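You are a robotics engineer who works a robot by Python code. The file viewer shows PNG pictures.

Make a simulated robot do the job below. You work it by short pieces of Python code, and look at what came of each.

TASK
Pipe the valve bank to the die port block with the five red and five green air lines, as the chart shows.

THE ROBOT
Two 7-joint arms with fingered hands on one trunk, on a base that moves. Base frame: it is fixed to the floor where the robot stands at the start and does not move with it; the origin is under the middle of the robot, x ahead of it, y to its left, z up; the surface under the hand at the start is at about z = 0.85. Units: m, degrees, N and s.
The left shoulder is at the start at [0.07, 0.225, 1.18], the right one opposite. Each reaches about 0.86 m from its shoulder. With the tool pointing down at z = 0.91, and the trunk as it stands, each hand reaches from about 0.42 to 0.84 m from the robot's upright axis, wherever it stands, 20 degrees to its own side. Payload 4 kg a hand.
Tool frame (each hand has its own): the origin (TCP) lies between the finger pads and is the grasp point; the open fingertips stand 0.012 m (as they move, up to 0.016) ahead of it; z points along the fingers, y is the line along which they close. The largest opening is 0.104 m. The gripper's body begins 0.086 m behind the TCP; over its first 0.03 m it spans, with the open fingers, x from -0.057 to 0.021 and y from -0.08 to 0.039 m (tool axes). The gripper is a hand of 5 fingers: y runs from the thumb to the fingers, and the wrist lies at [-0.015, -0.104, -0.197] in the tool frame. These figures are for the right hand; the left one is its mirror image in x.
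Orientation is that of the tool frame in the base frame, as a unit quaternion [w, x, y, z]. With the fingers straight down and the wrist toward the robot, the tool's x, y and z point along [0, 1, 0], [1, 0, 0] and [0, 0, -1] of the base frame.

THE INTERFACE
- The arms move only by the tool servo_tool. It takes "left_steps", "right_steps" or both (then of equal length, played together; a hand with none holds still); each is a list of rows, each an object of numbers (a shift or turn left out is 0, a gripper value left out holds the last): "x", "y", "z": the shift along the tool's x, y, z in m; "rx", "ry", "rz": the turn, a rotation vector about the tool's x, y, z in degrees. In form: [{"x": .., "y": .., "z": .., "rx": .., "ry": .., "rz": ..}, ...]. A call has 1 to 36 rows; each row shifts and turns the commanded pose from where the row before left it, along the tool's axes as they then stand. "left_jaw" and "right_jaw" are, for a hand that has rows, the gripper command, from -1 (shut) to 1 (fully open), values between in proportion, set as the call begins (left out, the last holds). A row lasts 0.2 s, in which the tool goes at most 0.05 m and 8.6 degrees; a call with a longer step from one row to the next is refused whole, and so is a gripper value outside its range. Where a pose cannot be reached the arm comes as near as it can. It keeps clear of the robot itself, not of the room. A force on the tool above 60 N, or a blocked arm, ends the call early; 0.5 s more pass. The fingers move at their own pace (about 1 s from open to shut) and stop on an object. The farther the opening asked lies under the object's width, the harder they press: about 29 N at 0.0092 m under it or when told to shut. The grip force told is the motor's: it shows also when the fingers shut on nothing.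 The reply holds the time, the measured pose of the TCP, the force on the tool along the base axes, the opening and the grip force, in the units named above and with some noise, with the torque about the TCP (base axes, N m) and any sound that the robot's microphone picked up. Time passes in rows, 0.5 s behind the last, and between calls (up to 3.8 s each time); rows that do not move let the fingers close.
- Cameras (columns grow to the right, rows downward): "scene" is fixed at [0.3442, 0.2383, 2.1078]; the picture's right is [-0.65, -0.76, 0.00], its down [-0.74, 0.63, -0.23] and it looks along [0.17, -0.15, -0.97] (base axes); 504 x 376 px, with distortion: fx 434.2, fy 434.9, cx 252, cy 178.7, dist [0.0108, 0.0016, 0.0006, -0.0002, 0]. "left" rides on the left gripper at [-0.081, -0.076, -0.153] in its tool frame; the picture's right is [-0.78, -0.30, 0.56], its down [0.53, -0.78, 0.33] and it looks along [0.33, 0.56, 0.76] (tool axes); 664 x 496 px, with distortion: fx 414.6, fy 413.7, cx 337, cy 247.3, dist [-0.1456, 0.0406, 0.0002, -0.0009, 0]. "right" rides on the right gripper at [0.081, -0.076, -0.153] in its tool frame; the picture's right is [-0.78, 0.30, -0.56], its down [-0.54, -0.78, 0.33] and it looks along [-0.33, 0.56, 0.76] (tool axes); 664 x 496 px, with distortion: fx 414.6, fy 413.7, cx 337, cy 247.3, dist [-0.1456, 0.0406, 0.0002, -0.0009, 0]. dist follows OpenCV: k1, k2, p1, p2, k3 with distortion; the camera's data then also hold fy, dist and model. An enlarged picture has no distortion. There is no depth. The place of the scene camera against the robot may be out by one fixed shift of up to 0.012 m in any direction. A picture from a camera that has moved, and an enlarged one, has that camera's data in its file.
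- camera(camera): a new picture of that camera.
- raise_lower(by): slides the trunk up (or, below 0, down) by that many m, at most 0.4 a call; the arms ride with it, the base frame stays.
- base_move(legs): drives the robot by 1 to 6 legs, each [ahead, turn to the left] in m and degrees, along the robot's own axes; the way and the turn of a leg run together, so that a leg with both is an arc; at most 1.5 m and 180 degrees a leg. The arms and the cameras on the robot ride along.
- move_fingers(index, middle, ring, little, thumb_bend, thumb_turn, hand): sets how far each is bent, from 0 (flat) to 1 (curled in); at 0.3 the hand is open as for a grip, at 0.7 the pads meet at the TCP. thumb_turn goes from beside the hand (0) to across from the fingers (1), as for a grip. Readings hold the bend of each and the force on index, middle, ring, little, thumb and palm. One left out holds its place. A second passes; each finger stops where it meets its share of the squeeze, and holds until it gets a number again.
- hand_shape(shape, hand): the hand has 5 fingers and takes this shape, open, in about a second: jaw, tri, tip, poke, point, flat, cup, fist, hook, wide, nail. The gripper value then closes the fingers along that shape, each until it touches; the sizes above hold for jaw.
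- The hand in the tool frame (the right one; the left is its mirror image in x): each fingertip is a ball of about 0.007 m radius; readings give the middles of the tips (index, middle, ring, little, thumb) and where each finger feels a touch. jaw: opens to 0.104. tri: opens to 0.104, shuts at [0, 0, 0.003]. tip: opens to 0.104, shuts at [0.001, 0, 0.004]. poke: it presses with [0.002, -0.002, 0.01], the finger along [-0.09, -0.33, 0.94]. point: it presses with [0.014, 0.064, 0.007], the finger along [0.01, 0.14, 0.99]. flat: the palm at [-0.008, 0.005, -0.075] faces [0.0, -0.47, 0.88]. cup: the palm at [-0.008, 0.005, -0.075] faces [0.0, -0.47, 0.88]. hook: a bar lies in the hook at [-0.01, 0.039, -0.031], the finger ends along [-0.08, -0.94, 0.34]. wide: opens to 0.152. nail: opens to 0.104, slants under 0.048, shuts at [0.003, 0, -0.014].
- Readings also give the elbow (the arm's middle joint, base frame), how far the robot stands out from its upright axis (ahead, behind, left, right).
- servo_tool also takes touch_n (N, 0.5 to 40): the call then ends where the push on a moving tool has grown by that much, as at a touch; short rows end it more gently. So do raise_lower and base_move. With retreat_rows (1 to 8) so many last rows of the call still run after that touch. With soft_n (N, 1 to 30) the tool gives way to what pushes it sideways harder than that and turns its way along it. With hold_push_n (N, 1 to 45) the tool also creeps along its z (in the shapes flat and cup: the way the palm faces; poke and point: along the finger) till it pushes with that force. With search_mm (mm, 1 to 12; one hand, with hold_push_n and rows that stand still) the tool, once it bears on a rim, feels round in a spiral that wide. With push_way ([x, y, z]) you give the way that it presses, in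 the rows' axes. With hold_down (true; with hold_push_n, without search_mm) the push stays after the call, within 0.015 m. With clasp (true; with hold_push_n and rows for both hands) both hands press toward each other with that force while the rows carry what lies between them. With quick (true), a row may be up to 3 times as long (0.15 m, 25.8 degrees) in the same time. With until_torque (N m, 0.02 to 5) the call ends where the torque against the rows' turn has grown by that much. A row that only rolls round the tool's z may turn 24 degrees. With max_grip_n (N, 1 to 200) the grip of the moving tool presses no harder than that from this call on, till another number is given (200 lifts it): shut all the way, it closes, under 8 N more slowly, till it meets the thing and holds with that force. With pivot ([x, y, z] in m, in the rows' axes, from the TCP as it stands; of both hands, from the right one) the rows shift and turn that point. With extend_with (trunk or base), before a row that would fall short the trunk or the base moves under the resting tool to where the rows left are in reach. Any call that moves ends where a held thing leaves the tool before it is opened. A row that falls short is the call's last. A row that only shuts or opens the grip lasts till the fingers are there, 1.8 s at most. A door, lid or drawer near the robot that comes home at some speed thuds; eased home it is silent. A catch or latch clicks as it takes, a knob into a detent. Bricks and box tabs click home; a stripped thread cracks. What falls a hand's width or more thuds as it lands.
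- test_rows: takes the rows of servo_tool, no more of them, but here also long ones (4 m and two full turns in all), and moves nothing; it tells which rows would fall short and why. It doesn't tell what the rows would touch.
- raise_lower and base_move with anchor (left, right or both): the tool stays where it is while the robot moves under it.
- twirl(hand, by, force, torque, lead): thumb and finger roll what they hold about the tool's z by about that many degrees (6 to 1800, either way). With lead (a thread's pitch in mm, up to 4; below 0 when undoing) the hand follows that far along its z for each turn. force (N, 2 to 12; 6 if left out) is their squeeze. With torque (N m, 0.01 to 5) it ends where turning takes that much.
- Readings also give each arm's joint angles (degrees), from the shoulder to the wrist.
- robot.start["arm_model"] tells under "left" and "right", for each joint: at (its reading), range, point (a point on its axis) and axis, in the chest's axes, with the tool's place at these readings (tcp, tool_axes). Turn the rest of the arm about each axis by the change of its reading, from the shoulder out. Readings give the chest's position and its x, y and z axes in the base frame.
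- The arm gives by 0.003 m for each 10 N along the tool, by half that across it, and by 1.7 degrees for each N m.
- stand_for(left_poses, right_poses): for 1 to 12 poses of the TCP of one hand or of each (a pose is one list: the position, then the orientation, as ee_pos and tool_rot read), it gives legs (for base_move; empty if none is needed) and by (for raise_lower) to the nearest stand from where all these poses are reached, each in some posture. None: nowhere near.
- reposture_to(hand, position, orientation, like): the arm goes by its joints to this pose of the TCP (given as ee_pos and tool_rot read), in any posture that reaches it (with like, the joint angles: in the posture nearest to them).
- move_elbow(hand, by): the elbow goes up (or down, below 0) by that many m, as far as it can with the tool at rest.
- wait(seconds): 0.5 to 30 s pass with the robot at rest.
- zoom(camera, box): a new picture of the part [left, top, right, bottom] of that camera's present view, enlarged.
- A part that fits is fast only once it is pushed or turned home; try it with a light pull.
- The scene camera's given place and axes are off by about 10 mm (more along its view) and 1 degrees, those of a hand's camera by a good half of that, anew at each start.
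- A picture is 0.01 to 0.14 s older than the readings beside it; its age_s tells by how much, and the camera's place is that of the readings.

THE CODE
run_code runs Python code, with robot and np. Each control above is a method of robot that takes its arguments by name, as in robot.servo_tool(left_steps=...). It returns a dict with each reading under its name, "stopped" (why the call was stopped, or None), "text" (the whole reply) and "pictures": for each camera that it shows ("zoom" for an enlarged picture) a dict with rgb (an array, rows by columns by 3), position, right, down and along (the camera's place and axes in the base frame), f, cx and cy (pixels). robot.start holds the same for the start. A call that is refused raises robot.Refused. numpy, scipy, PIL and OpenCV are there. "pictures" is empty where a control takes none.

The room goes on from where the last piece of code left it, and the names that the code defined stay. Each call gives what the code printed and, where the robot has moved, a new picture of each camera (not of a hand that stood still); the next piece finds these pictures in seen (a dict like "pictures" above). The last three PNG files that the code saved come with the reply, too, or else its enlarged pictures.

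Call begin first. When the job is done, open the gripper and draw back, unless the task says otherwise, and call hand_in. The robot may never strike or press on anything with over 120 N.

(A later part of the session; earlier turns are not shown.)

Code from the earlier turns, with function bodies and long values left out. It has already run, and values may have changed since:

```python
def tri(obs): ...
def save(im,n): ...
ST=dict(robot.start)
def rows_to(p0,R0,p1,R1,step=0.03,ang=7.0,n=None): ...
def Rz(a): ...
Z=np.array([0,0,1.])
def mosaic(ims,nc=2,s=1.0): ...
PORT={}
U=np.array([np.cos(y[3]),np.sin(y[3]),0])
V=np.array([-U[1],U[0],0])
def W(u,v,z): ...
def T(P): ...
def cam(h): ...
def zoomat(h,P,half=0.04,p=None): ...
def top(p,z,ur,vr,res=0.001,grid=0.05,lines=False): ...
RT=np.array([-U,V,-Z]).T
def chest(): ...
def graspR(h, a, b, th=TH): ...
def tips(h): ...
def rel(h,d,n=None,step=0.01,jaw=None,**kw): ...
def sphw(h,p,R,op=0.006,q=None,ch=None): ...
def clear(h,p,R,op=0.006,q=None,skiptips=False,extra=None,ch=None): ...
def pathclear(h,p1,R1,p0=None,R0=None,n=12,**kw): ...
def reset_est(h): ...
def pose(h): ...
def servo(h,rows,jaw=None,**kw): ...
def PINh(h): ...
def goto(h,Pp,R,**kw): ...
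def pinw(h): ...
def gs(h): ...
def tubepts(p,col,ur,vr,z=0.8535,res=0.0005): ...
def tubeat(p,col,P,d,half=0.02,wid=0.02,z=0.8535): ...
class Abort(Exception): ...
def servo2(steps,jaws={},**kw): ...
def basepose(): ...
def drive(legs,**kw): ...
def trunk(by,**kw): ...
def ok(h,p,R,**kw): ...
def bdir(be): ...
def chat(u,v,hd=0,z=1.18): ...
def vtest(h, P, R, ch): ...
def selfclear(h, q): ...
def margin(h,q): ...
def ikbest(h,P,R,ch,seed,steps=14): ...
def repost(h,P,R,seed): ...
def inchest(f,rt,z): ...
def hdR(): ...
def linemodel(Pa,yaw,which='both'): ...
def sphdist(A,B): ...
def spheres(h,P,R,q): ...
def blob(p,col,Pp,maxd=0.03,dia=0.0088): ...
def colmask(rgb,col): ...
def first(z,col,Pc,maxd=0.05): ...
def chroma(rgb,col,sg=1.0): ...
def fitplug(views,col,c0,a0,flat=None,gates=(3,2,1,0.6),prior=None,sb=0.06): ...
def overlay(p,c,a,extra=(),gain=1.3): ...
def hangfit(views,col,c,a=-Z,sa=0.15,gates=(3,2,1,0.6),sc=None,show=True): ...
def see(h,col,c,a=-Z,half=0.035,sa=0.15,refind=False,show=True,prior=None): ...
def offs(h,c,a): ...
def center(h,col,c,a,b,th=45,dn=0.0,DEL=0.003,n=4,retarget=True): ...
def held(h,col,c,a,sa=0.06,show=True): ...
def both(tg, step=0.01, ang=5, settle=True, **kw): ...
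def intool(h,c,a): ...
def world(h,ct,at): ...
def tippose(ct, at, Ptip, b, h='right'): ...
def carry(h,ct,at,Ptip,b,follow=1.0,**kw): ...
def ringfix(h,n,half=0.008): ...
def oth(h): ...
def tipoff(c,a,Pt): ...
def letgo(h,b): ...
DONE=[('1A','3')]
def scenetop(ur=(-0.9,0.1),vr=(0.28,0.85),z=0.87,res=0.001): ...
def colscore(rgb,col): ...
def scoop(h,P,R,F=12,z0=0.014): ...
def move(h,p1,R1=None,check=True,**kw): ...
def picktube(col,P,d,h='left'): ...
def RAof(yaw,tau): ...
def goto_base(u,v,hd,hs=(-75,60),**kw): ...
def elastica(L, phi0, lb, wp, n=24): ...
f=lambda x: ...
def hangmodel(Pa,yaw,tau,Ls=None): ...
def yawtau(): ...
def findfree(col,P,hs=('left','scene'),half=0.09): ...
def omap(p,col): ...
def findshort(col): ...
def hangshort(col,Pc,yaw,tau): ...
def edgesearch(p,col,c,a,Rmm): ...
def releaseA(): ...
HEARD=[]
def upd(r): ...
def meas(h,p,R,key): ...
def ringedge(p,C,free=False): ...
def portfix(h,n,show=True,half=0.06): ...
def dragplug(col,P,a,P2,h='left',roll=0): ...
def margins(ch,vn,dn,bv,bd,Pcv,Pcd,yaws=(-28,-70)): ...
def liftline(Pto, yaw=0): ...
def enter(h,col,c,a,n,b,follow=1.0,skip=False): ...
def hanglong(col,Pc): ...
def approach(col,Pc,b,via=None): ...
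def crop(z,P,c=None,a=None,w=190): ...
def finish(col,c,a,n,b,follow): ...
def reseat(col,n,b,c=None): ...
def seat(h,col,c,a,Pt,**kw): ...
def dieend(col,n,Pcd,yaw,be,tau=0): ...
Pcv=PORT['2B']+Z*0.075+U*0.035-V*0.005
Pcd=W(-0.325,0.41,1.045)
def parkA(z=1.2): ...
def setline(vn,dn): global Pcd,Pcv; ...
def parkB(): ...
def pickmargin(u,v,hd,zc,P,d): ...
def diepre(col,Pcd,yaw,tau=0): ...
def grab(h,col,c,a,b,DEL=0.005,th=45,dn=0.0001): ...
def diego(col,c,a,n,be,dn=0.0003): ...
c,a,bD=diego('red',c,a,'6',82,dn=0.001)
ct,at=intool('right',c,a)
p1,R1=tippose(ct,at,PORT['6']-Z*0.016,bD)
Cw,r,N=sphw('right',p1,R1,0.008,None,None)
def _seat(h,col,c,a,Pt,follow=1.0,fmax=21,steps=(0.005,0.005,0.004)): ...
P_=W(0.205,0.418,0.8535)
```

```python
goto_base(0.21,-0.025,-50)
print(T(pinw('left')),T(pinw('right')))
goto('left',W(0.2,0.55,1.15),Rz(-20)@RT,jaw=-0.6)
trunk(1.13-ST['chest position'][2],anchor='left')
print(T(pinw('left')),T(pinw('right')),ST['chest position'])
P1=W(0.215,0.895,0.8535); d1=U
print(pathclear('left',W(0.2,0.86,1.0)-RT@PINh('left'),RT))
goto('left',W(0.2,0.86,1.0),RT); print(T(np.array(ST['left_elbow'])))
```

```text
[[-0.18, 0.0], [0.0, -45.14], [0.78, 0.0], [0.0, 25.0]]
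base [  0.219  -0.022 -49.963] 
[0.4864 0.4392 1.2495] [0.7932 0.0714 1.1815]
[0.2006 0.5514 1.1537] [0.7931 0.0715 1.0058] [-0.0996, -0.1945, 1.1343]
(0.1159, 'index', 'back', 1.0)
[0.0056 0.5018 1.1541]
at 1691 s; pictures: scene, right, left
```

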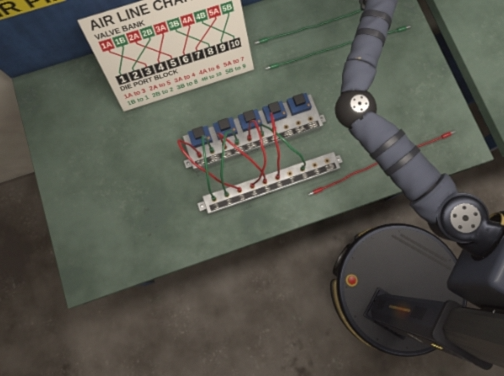

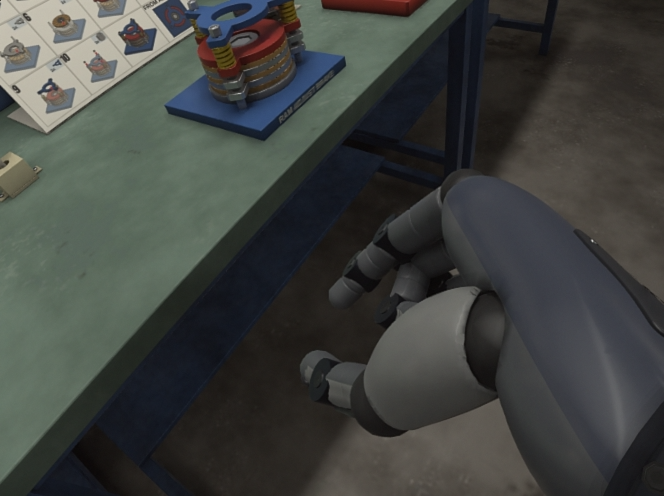

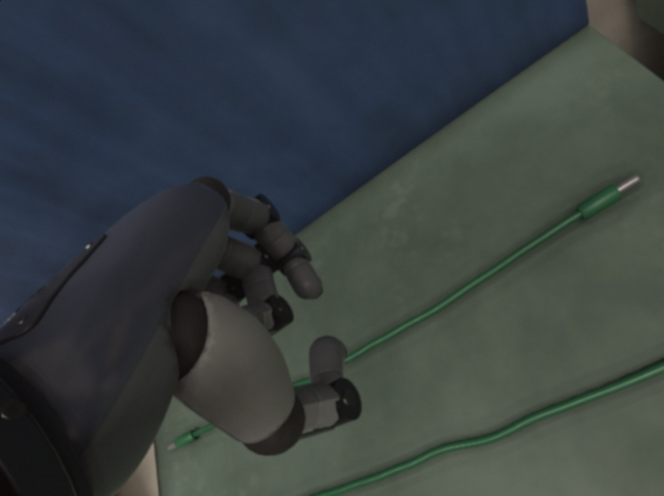

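```python
pl=cam('left'); save(top(pl,0.855,(0.05,0.45),(0.75,1.0),0.0005,0.05),'a.png')
P,d,Rg=picktube('green',P1,d1); print(T(np.array(ST['left_elbow'])))
```

```text
tube [0.215  0.8939] [1.    0.024] width 0.0064
clear (-0.0022, 'index', 'table')
touch
down [[0.2146, 0.9124, 0.8565], [0.2147, 0.8759, 0.8576]] [0.3, 0.0, 1.8] [[-0.0072, 0.0133, -0.0074], None, None, None, None]
left t 1699.7 w 0.0002 F 12.2 f [0.5, 0.3, 2.0] touch [[-0.0074, 0.0089, -0.0062]]
Traceback (most recent call last):
  File "code146", line 3, in <module>
    P,d,Rg=picktube('green',P1,d1); print(T(np.array(ST['left_elbow'])))
           ~~~~~~~~^^^^^^^^^^^^^^^
  File "code77", line 9, in picktube
    rel(h,Z*0.025,step=0.008); servo(h,[{}]*2,jaw=-1,max_grip_n=20); gs(h)
                               ~~~~~^^^^^^^^^^^^^^^^^^^^^^^^^^^^^^^
  File "code29", line 41, in servo
    def servo(h,rows,jaw=None,**kw): return servo2({h:rows},{h:jaw},**kw)
                                            ~~~~~~^^^^^^^^^^^^^^^^^^^^^^^
  File "code45", line 19, in servo2
    raise Abort(r['stopped'])
Abort: stopped in row 2 (left hand): the force on the tool passed its limit at 85 N (the readings are from after the stop); the commanded pose is now the measured one
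at 1702 s; hardest force stop 85 N; pictures: scene, left, a.png
```

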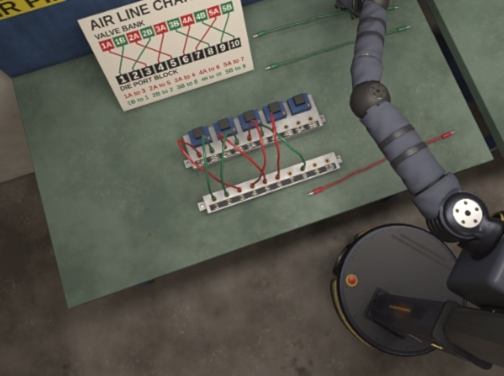

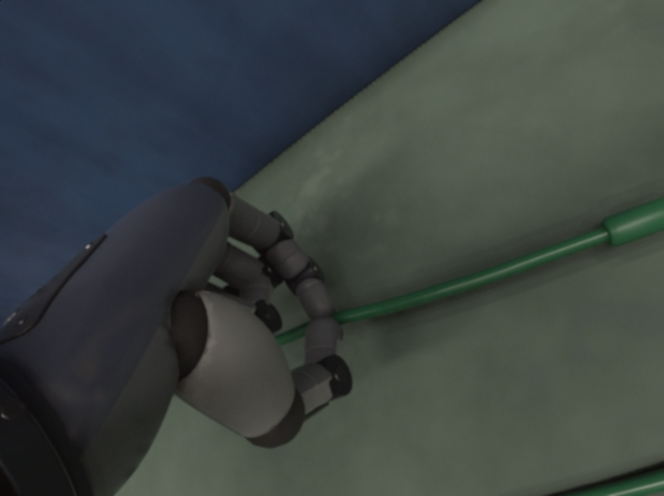

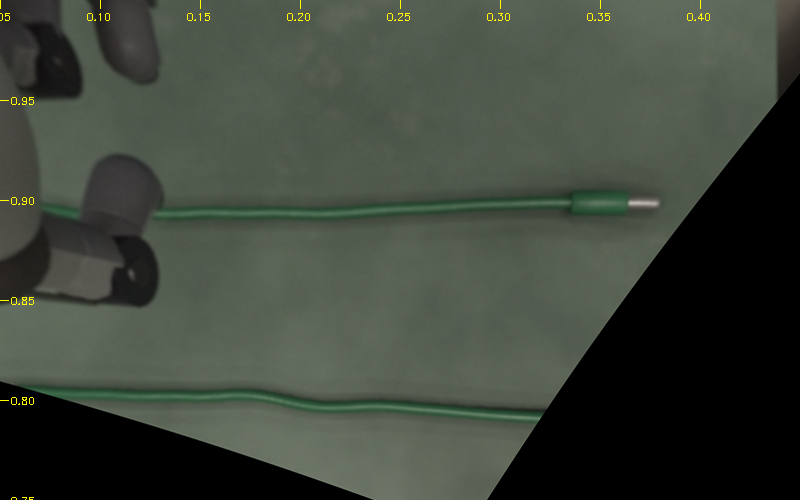

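```python
print(ST['text'][:2500])
print(T(pinw('left')),T(tips('left')).round(4))
z=zoomat('left',pinw('left'),0.04); save(z['rgb'],'a.png')
```

```text
time_s: 1701.9
left_ee_pos: [0.7534, -0.5268, 0.8671]
left_tool_rot: [-0.001, 0.82, 0.572, 0.0]
left_ft_force: [-0.3, -0.6, 0.5]
left_mean force: [1.63, 1.62, -0.01]
left_torque: [-0.02, 0.0, 0.0]
left_grip_width: 0.0002
left_finger_force: 19.8
left_shape: nail
left_bend: [0.76, 1.0, 1.0, 1.0, 0.5, 1.0]
left_finger forces: [0.0, 0.0, 0.0, 0.0, 0.0, 0.1]
left_fingertips: [[-0.0039, 0.0055, -0.013], [0.0092, -0.0019, -0.0591], [0.0246, -0.0039, -0.0663], [0.0373, -0.0047, -0.0712], [-0.0033, -0.0091, -0.0136]]
left_joint angles: [88.3, 65.8, -102.5, 48.2, 73.6, -49.8, 44.5]
left_elbow: [0.4622, -0.2463, 1.1209]
right_ee_pos: [-0.2286, -0.7641, 1.008]
right_tool_rot: [0.023, 0.923, -0.052, 0.381]
right_ft_force: [0.1, -0.7, 0.0]
right_mean force: [-0.26, -0.06, 0.12]
right_torque: [0.06, 0.0, 0.01]
right_grip_width: 0.0233
right_finger_force: 0.0
right_shape: tip
right_bend: [0.6, 0.93, 0.95, 0.96, 0.61, 1.0]
right_finger forces: [0.1, 0.0, 0.1, 0.1, 0.0, 0.0]
right_fingertips: [[-0.0003, 0.0185, 0.0037], [-0.0091, -0.0035, -0.0478], [-0.0245, -0.0066, -0.0555], [-0.0363, -0.0077, -0.0618], [-0.0001, -0.0206, 0.003]]
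right_joint angles: [44.9, 93.3, -44.5, 127.4, 68.6, -36.8, 87.5]
right_elbow: [-0.603, -0.4409, 1.1393]
left joints allow a turn about the tool's z of: [40.0, -40.0]
trunk travel left (down, up): [-0.624, 0.316]
robot x, y, heading: [-0.1008, -0.1933, -71.4]
stands out: [0.624, 0.27, 0.762, 0.624]
chest position: [-0.0998, -0.1944, 1.1291]
chest axes: [[0.3142, -0.9494, -0.0002], [0.9494, 0.3142, 0.0], [0.0001, -0.0001, 1.0]]
stops so far: 1, the hardest at 85 N
stopped in row 2 (left hand): the force on the tool passed its limit at 85 N (the readings are from after the stop); the commanded pose is now the measured one
[0.2146 0.8931 0.8804] [[0.2147 0.9004 0.8801]
 [0.2018 0.8927 0.9262]
 [0.1865 0.8904 0.9334]
 [0.1738 0.8892 0.9384]
 [0.2145 0.8858 0.8807]]
at 1702 s; pictures: a.png
```

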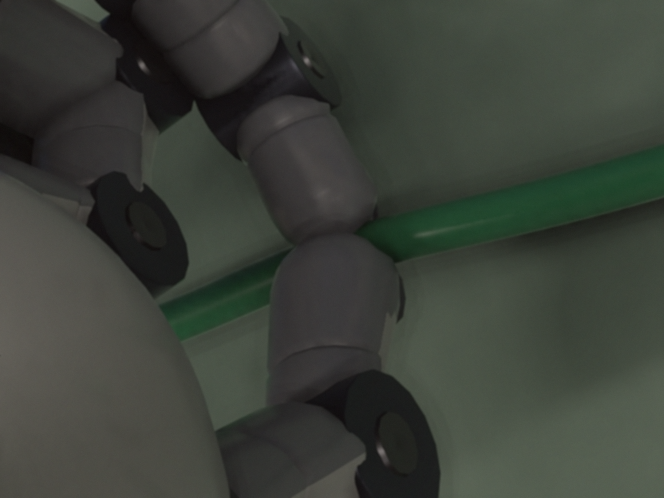

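```python
pl=cam('left'); t1=top(pl,0.8535,(0.15,0.40),(0.85,0.95),0.0004,0.05)
rel('left',Z*0.03,step=0.008); gs('left')
pl=cam('left'); t2=top(pl,0.8535,(0.15,0.40),(0.85,0.95),0.0004,0.05)
save(np.vstack([t1,t2]),'a.png')
```

```text
left t 1703.1 w 0.0002 F 19.6 f [0.6, 0.6, 0.4] touch []
at 1703 s; pictures: scene, left, a.png
```

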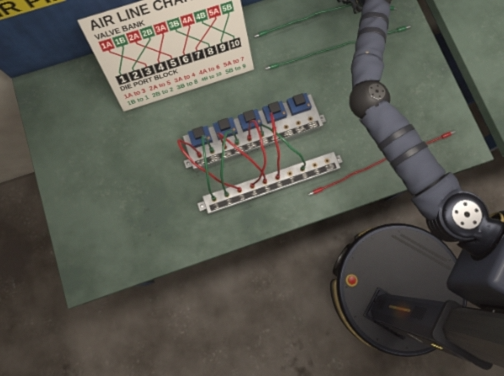

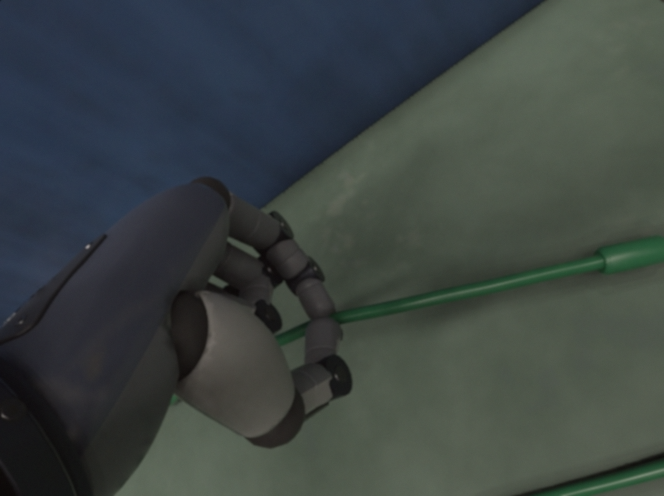

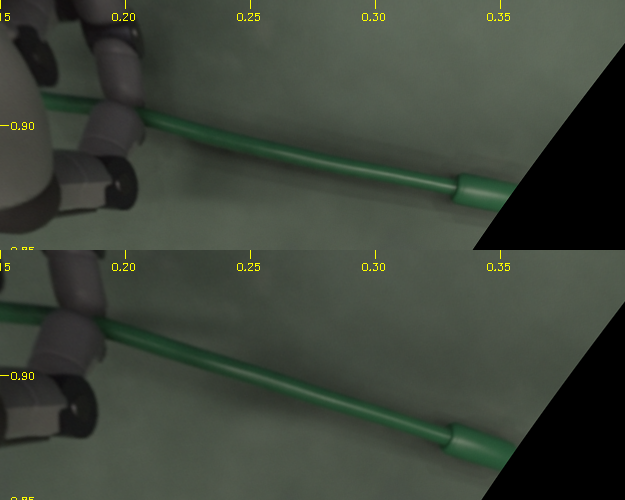

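```python
goto('left',W(0.20,0.86,1.0),RT,step=0.012); gs('left')
z=zoomat('left',pinw('left'),0.04); save(z['rgb'],'a.png')
```

```text
left t 1705.4 w 0.0002 F 20.4 f [-0.3, 0.6, -1.1] touch []
at 1705 s; pictures: scene, left, a.png
```

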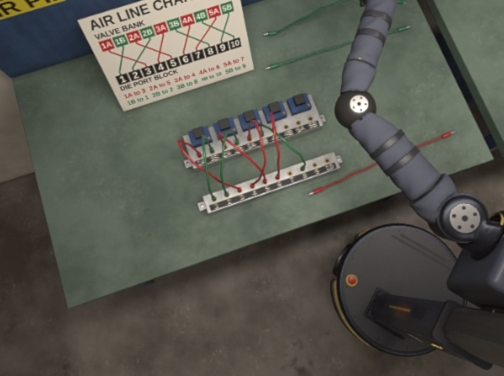

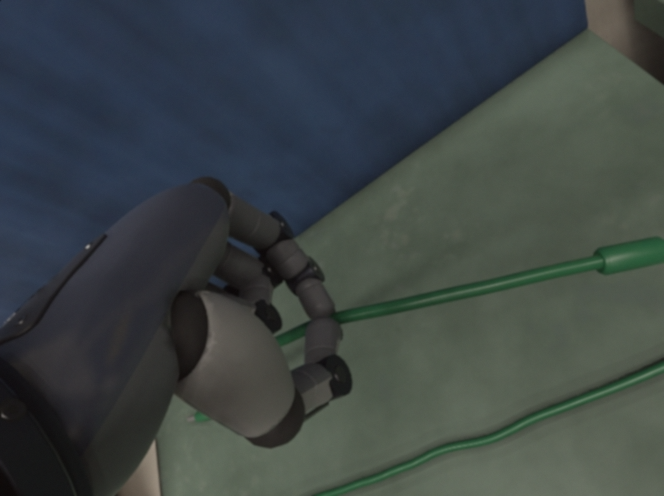

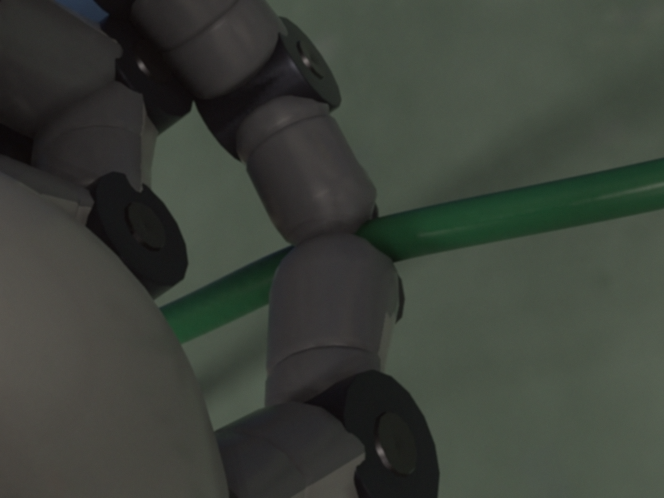

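```python
upd(robot.wait(seconds=2)); p1_=cam('left')
goto('left',W(0.22,0.80,1.10),RAof(-10,0),step=0.012); upd(robot.wait(seconds=1)); p2_=cam('left')
save(mosaic([p1_['rgb'],p2_['rgb']],2,0.7),'a.png'); gs('left')
```

```text
left t 1711.3 w 0.0002 F 20.5 f [0.1, 0.7, 0.6] touch []
at 1711 s; pictures: scene, left, a.png
```

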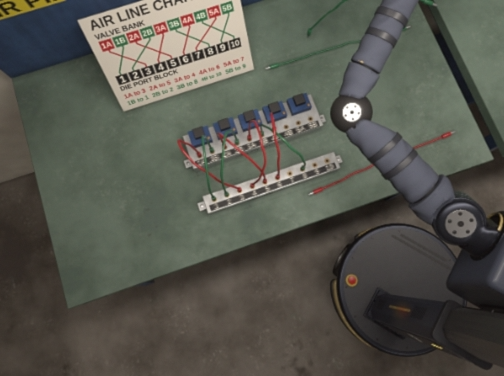

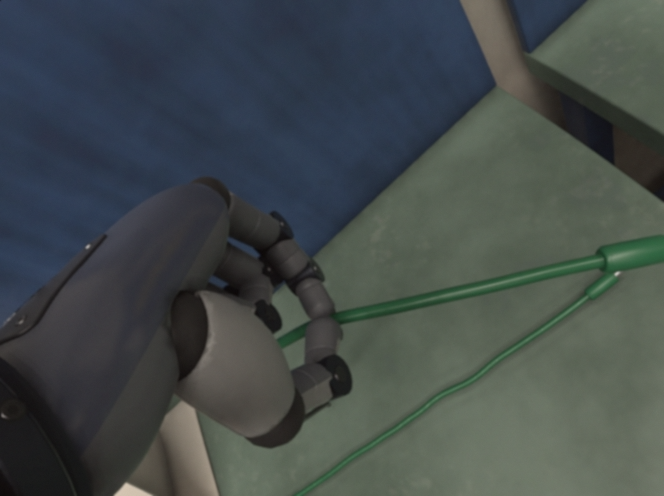

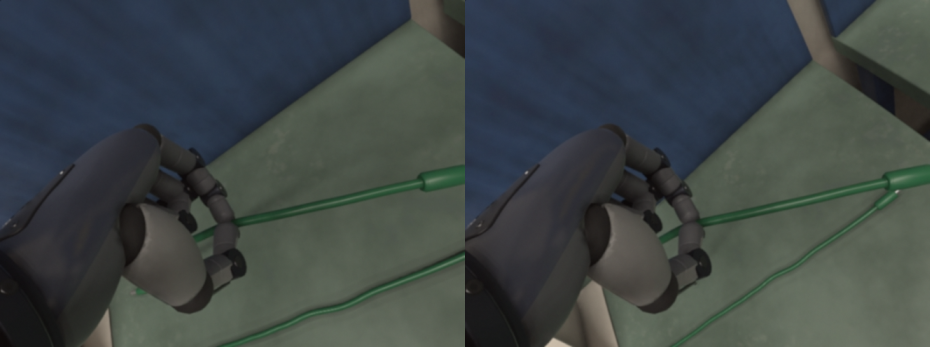

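```python
goto('left',W(0.22,0.78,1.19),RAof(-20,5),step=0.015)
goto('left',W(0.25,0.68,1.22),RAof(-35,8),step=0.015)
trunk(1.31-ST['chest position'][2],anchor='left')
goto('left',W(0.36,0.56,1.30),RAof(-50,10),step=0.02)
goto('left',W(0.40,0.46,1.42),RAof(-55,45),step=0.015,ang=4); gs('left'); upd(robot.wait(seconds=2))
print(T(pinw('right')))
```

```text
left t 1723.7 w 0.0002 F 19.3 f [-0.1, -0.2, -0.5] touch []
[0.7934 0.0717 1.1838]
at 1726 s; pictures: scene, right, left
```

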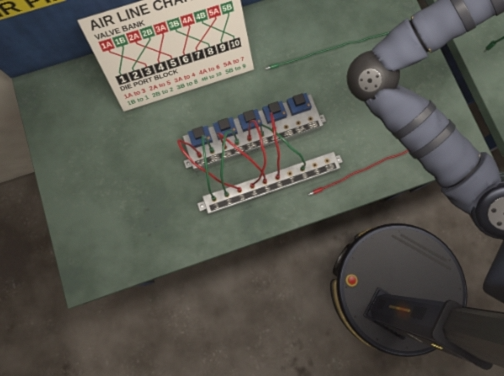

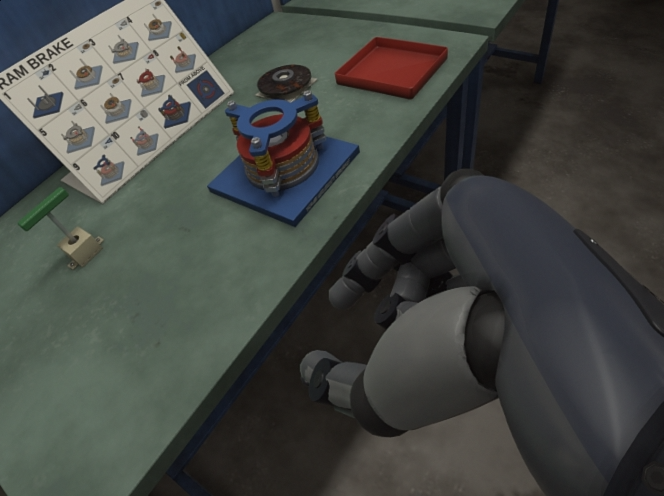

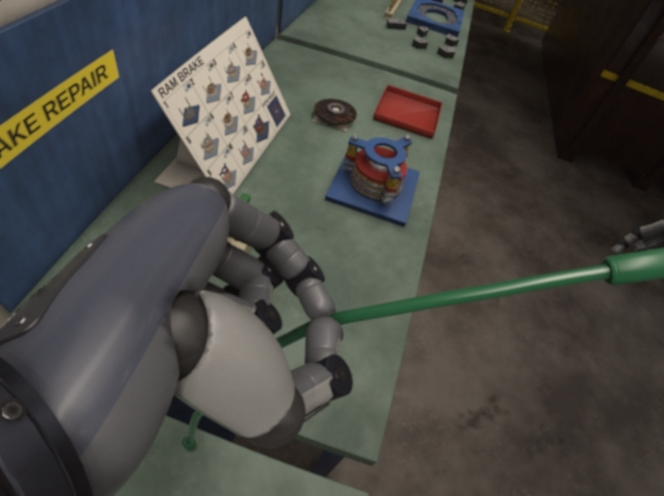

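```python
goto_base(-0.40,-0.07,-30)
print(T(pinw('left')),T(pinw('right')),yawtau(),margins(chest(),'4B','10',50,55,Pcv,Pcd,(-36,-65)),ST['left_joint angles'])
upd(robot.wait(seconds=3))
hanglong('green',Pcv+U*0.01)
bV=bdir(46)
c,a,z=approach('green',Pcv+U*0.01,bV,via=Z*0.02+bV*0.04+U*0.08)
```

```text
[[0.0, -25.01], [-0.72, 0.0], [0.0, 45.0], [0.16, 0.0]]
base [ -0.391  -0.065 -29.83 ] 
[-0.3842  0.4479  1.4195] [0.1179 0.2192 1.1817] (np.float64(-35.06596235303942), np.float64(45.40862660673383)) [27 36 36 53 41 42 34 43] [120.7, 77.0, -80.7, 107.6, 120.8, -69.5, 49.8]
long off [-0.053  0.078 -0.254]
see [-0.0791  0.5873  0.9519] [ 0.     0.004 -1.   ] med 0.04 [-0.01] [60]
at 1757 s; pictures: scene, right, left, a.png
```

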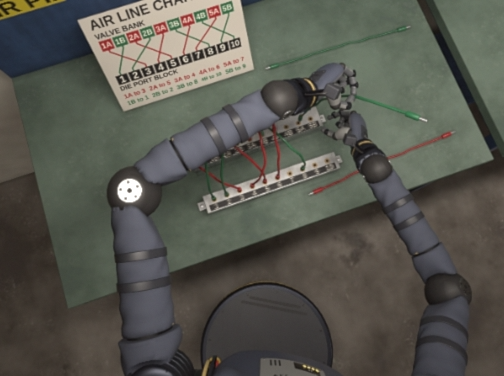

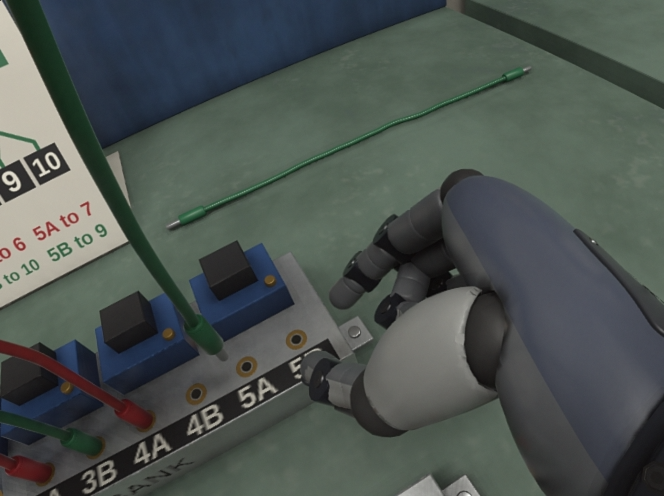

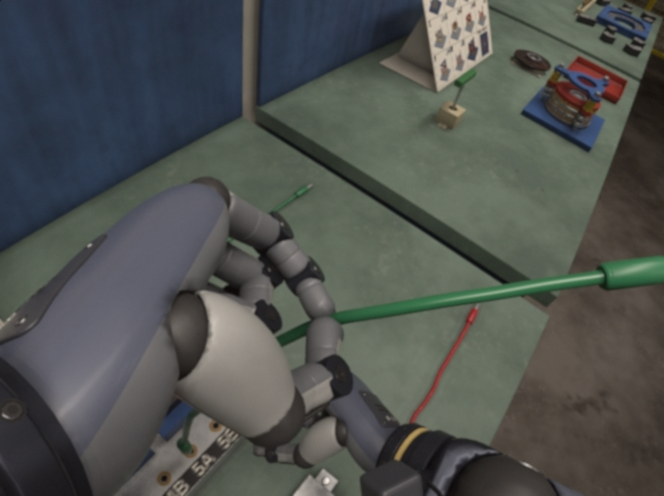

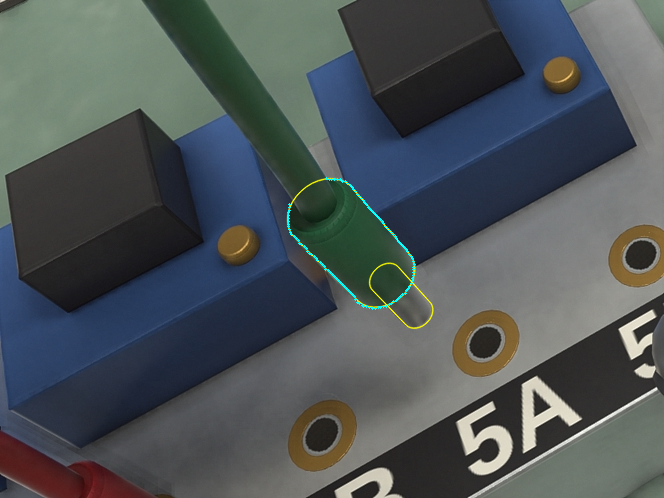

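```python
rel('left',Z*0.012,step=0.004); upd(robot.wait(seconds=1)); c=c+Z*0.012
c,a,z=grab('right','green',c,a,bV,DEL=0.006)
bV=bdir(50)
finish('green',c,a,'4B',bV,1.0); print(HEARD[-2:])
```

```text
see [-0.0777  0.5867  0.9686] [-0.002  0.031 -1.   ] med 0.04 [-0.0] [48]
offs [ 0.81 -2.27  5.82] (0.10454597116180467, [-0.0], [35])
offs [0.72 0.48 6.35] (0.10189155894620172, [-0.0], [34])
offs [-0.1   0.7   5.99] (0.09545271232971644, [-0.0], [34])
Traceback (most recent call last):
  File "code153", line 3, in <module>
    c,a,z=grab('right','green',c,a,bV,DEL=0.006)
          ~~~~^^^^^^^^^^^^^^^^^^^^^^^^^^^^^^^^^^
  File "code127", line 11, in grab
    if z['info'][0]>0.08 or z['info'][2][0]<22: save(overlay(z,c,a),'a.png'); raise Abort('bad fit')
                                                                              ^^^^^^^^^^^^^^^^^^^^^^
Abort: bad fit
at 1762 s; pictures: scene, right, left, a.png
```

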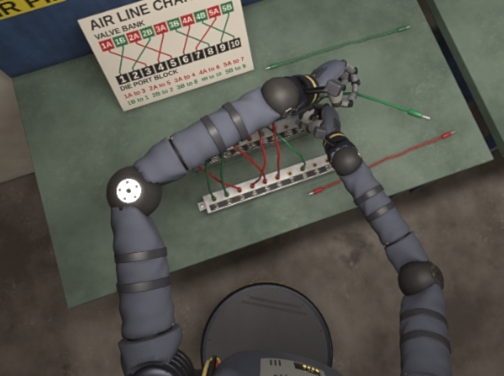

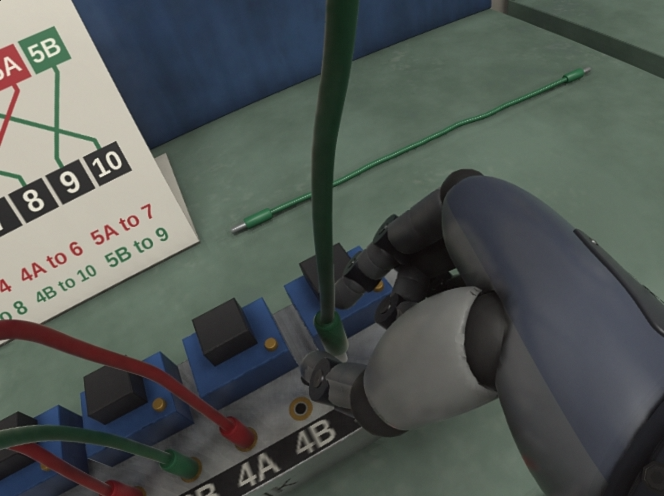

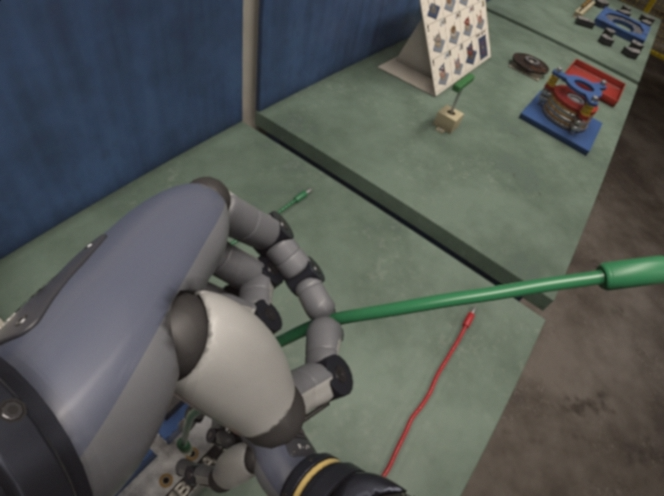

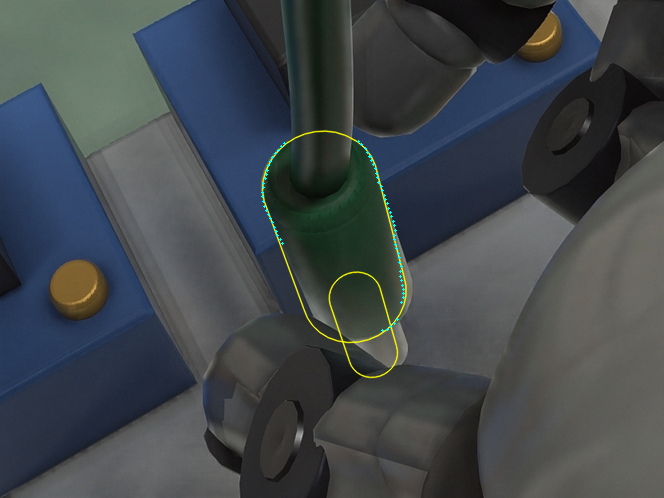

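```python
c,a,z=see('right','green',W(-0.0777,0.5867,0.9686),-Z,sa=0.03); print(offs('right',c,a)); save(overlay(z,c,a),'b.png')
servo('right',[{}]*5,jaw=-1,max_grip_n=3); servo('right',[{}]*3,jaw=-1,max_grip_n=6)
c,a,z=held('right','green',c,a); gs('right'); save(overlay(z,c,a),'a.png')
```

```text
see [-0.0784  0.5876  0.9661] [-0.03   0.018 -0.999] med 0.08 [-0.0] [34]
[0.4377 1.4295 7.5509]
held t 1764.9 w 0.005 F 6.1 offs [-0.54 -0.42  5.35] th 35.2 a [-0.131  0.141 -0.981] 0.05 [25] [[0.0013, 0.0084, 0.0046], [-0.0003, -0.012, 0.0032]]
right t 1764.9 w 0.005 F 6.1 f [-1.0, 0.4, -0.5] touch [[0.0009, 0.0052, 0.0046], [0.0012, -0.0068, 0.0029]]
at 1765 s; pictures: scene, right, b.png, a.png
```

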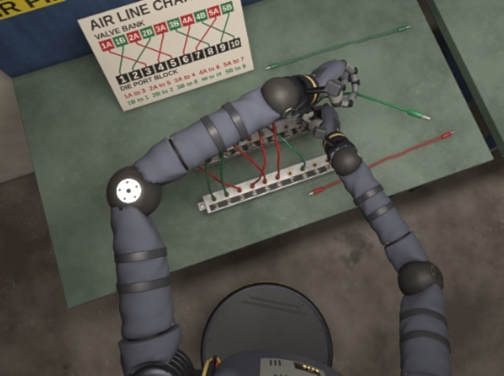

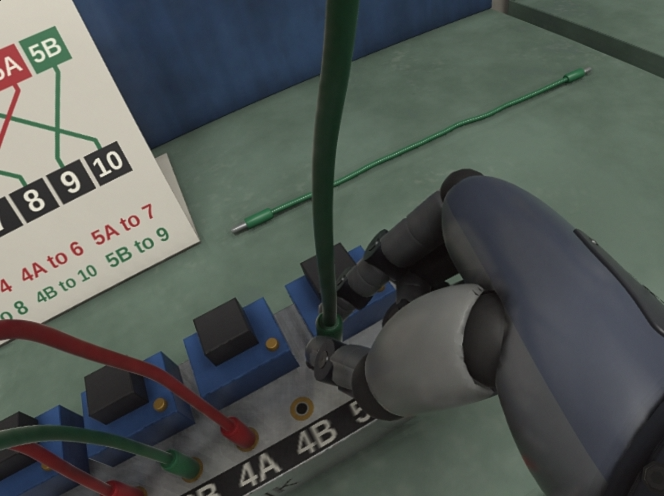

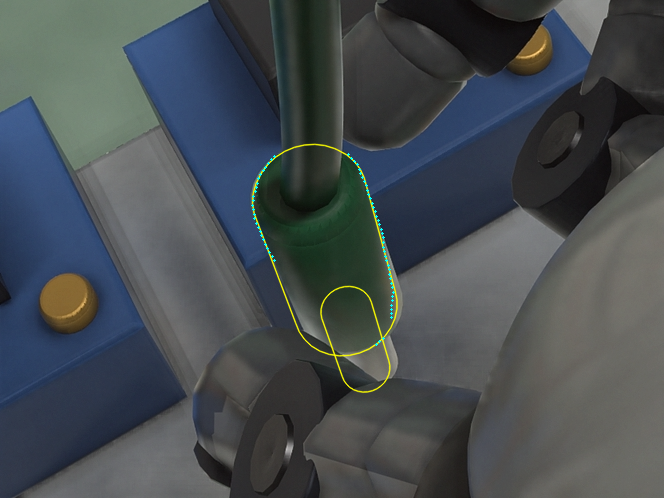

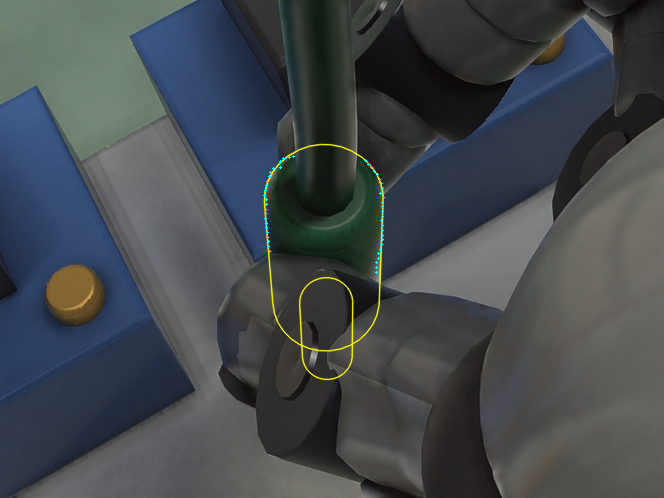

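```python
bV=bdir(50)
finish('green',c,a,'4B',bV,1.0); print(HEARD[-2:])
```

```text
held t 1766.5 w 0.0049 F 5.9 offs [-0.64 -0.69  4.22] th 31.4 a [-0.037  0.056 -0.998] 0.04 [21] [[0.0013, 0.0084, 0.0046], [-0.0003, -0.012, 0.0032]]
rings [('4A', 192, [0.8, -0.2]), ('4B', 264, [0.9, -0.4]), ('5A', 268, [0.7, -0.3])]
 aim [-1.6  0.7  4.2] ring True th 29.8 [-0.6 -0.8  3.9]
 aim [-0.5  0.3  2.9] ring True th 28.7 [-0.7 -0.8  3.8]
 aim [0.8 0.7 3.1] ring True th 28.6 [-0.7 -0.7  3.9]
touch
tip-port [ 1.5  1.5 -5.2] [ 0.  0. -1.] [0.5, -0.3, 0.3]
  >> heard: snap
push [(3.8, 0.7), (6.0, 0.9), (10.3, 2.7), (11.6, 0.9), (13.2, 0.8), (11.4, 0.5), (13.0, 0.6)] snap True pinch z 0.9062
pull [(4.0, 0.7), (1.5, 1.6), (0.2, 1.1), (-0.0, 0.2), (-0.0, 0.9), (-1.6, 1.8)] pinch z 0.9069
last push -0.8
[(1651.9, 'snap'), (1779.8, 'snap')]
at 1793 s; pictures: scene, right, left, a.png
```

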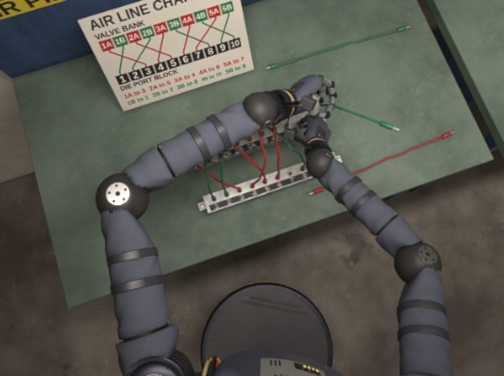

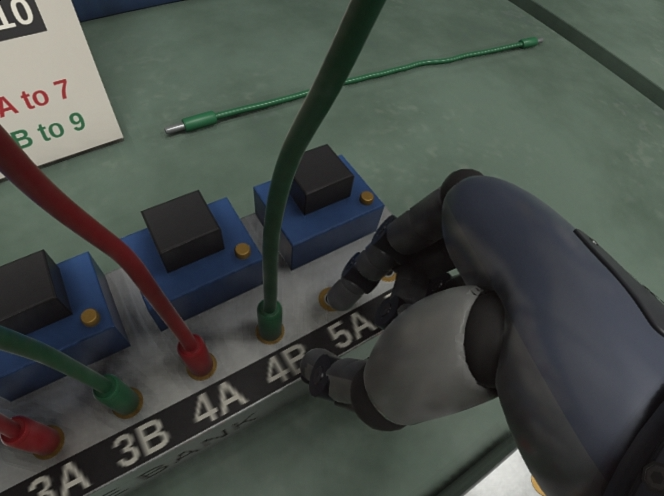

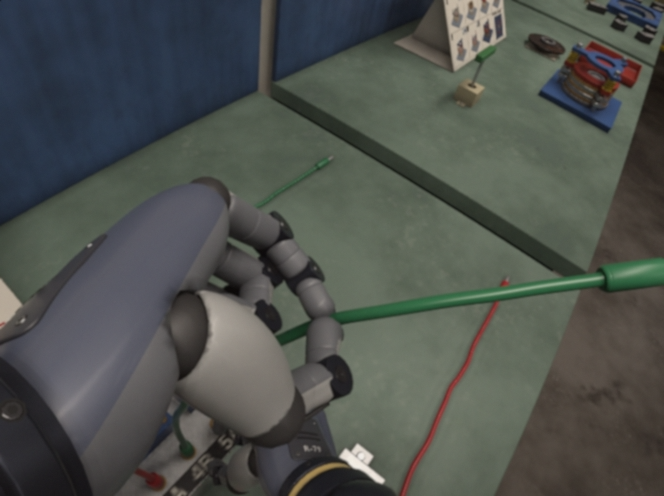

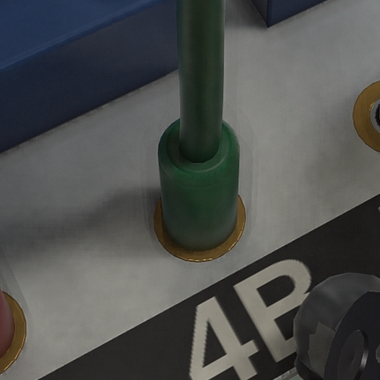

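```python
rel('right',bV*0.03+U*0.04+Z*0.01,step=0.015); rel('right',bV*0.03+Z*0.03+U*0.04,step=0.02); DONE.append('4B')
b44=bdir(44); RB=graspR('right',-Z,b44,45)
goto('right',W(0.16,0.30,1.02),RB,jaw=-0.55)
print(T(pinw('left')),yawtau())
goto('left',W(-0.06,0.53,1.15),RAof(-50,20),step=0.012,ang=4); p1_=cam('left')
goto('left',W(-0.068,0.52,1.11),RAof(-65,0),step=0.012,ang=4); upd(robot.wait(seconds=1)); p2_=cam('left'); gs('left')
```

```text
[-0.0521  0.5218  1.1713] (np.float64(-35.01522739115867), np.float64(45.25028543158543))
left t 1803.3 w 0.0002 F 20.4 f [-0.2, 0.2, 0.1] touch []
at 1803 s; pictures: scene, right, left
```

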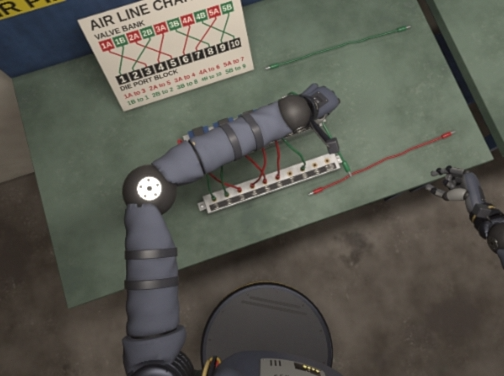

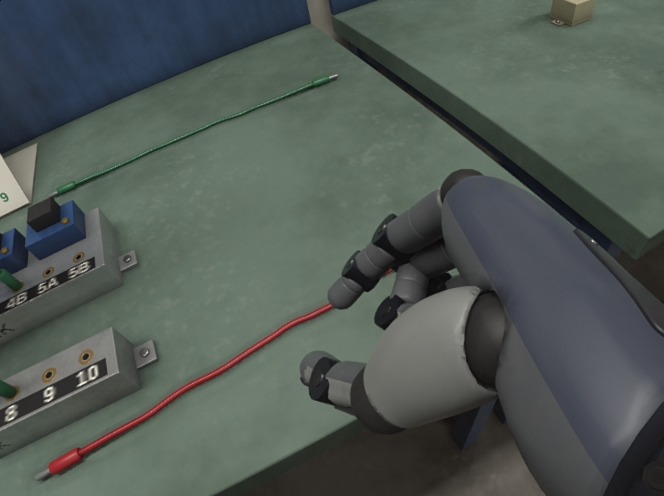

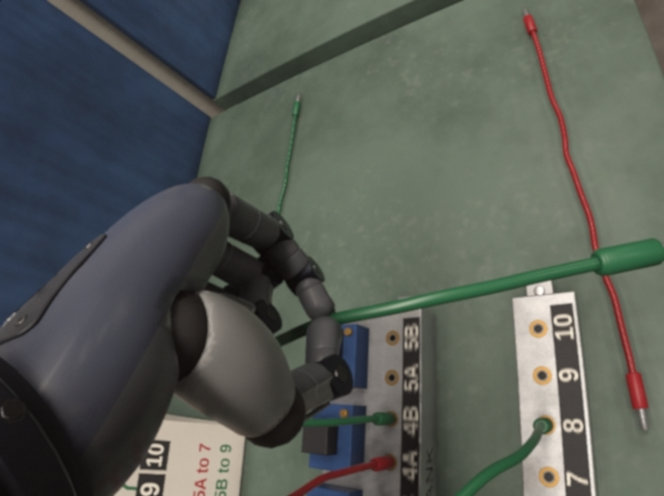

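```python
pl=cam('left'); P0=pinw('left')+Rz(-65)@U*0.125-Z*0.04
zs=zoomat('scene',P0,0.08); zl=zoomat('left',P0,0.06,pl)
save(mosaic([overlay(zs,None,None,[P0]),overlay(zl,None,None,[P0])],2,1.0),'a.png')
```

```text
at 1803 s; pictures: a.png
```

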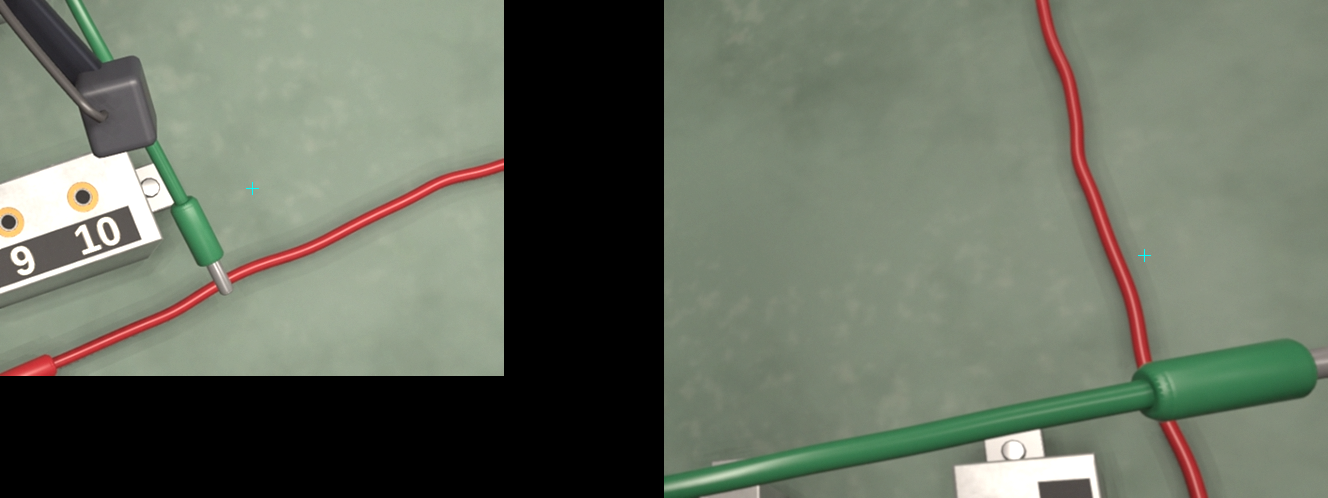

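```python
r1,e1=tri([(zs,(184,203)),(zl,(1152-664,393))]); r2,e2=tri([(zs,(210,262)),(zl,(1308-664,365))]); print(T(r1),T(r2),e1,e2)
c0=(r1+r2)/2; a0=T(r2-r1); a0=(r2-r1)/np.linalg.norm(r2-r1)
c,a,info=fitplug([zl],'green',c0,a0,prior=lambda cc,aa: np.r_[(aa-a0)/0.5,(cc-c0)/0.03]); print(T(c),T(a),info)
save(overlay(zl,c,a),'a.png')
p,R=pose('left'); print('in A',(R.T@(c-pinw('left'))).round(4),(R.T@a).round(3))
```

```text
[-0.0449  0.4088  1.0687] [-0.0411  0.3836  1.0605] [0.0003, 0.0003] [0.0003, 0.0003]
[-0.0416  0.3971  1.0602] [ 0.2028 -0.8788 -0.432 ] (0.007794316575874573, [-0.01], [83])
in A [-0.1217 -0.0268  0.0491] [-0.881 -0.188  0.434]
at 1803 s; pictures: a.png
```

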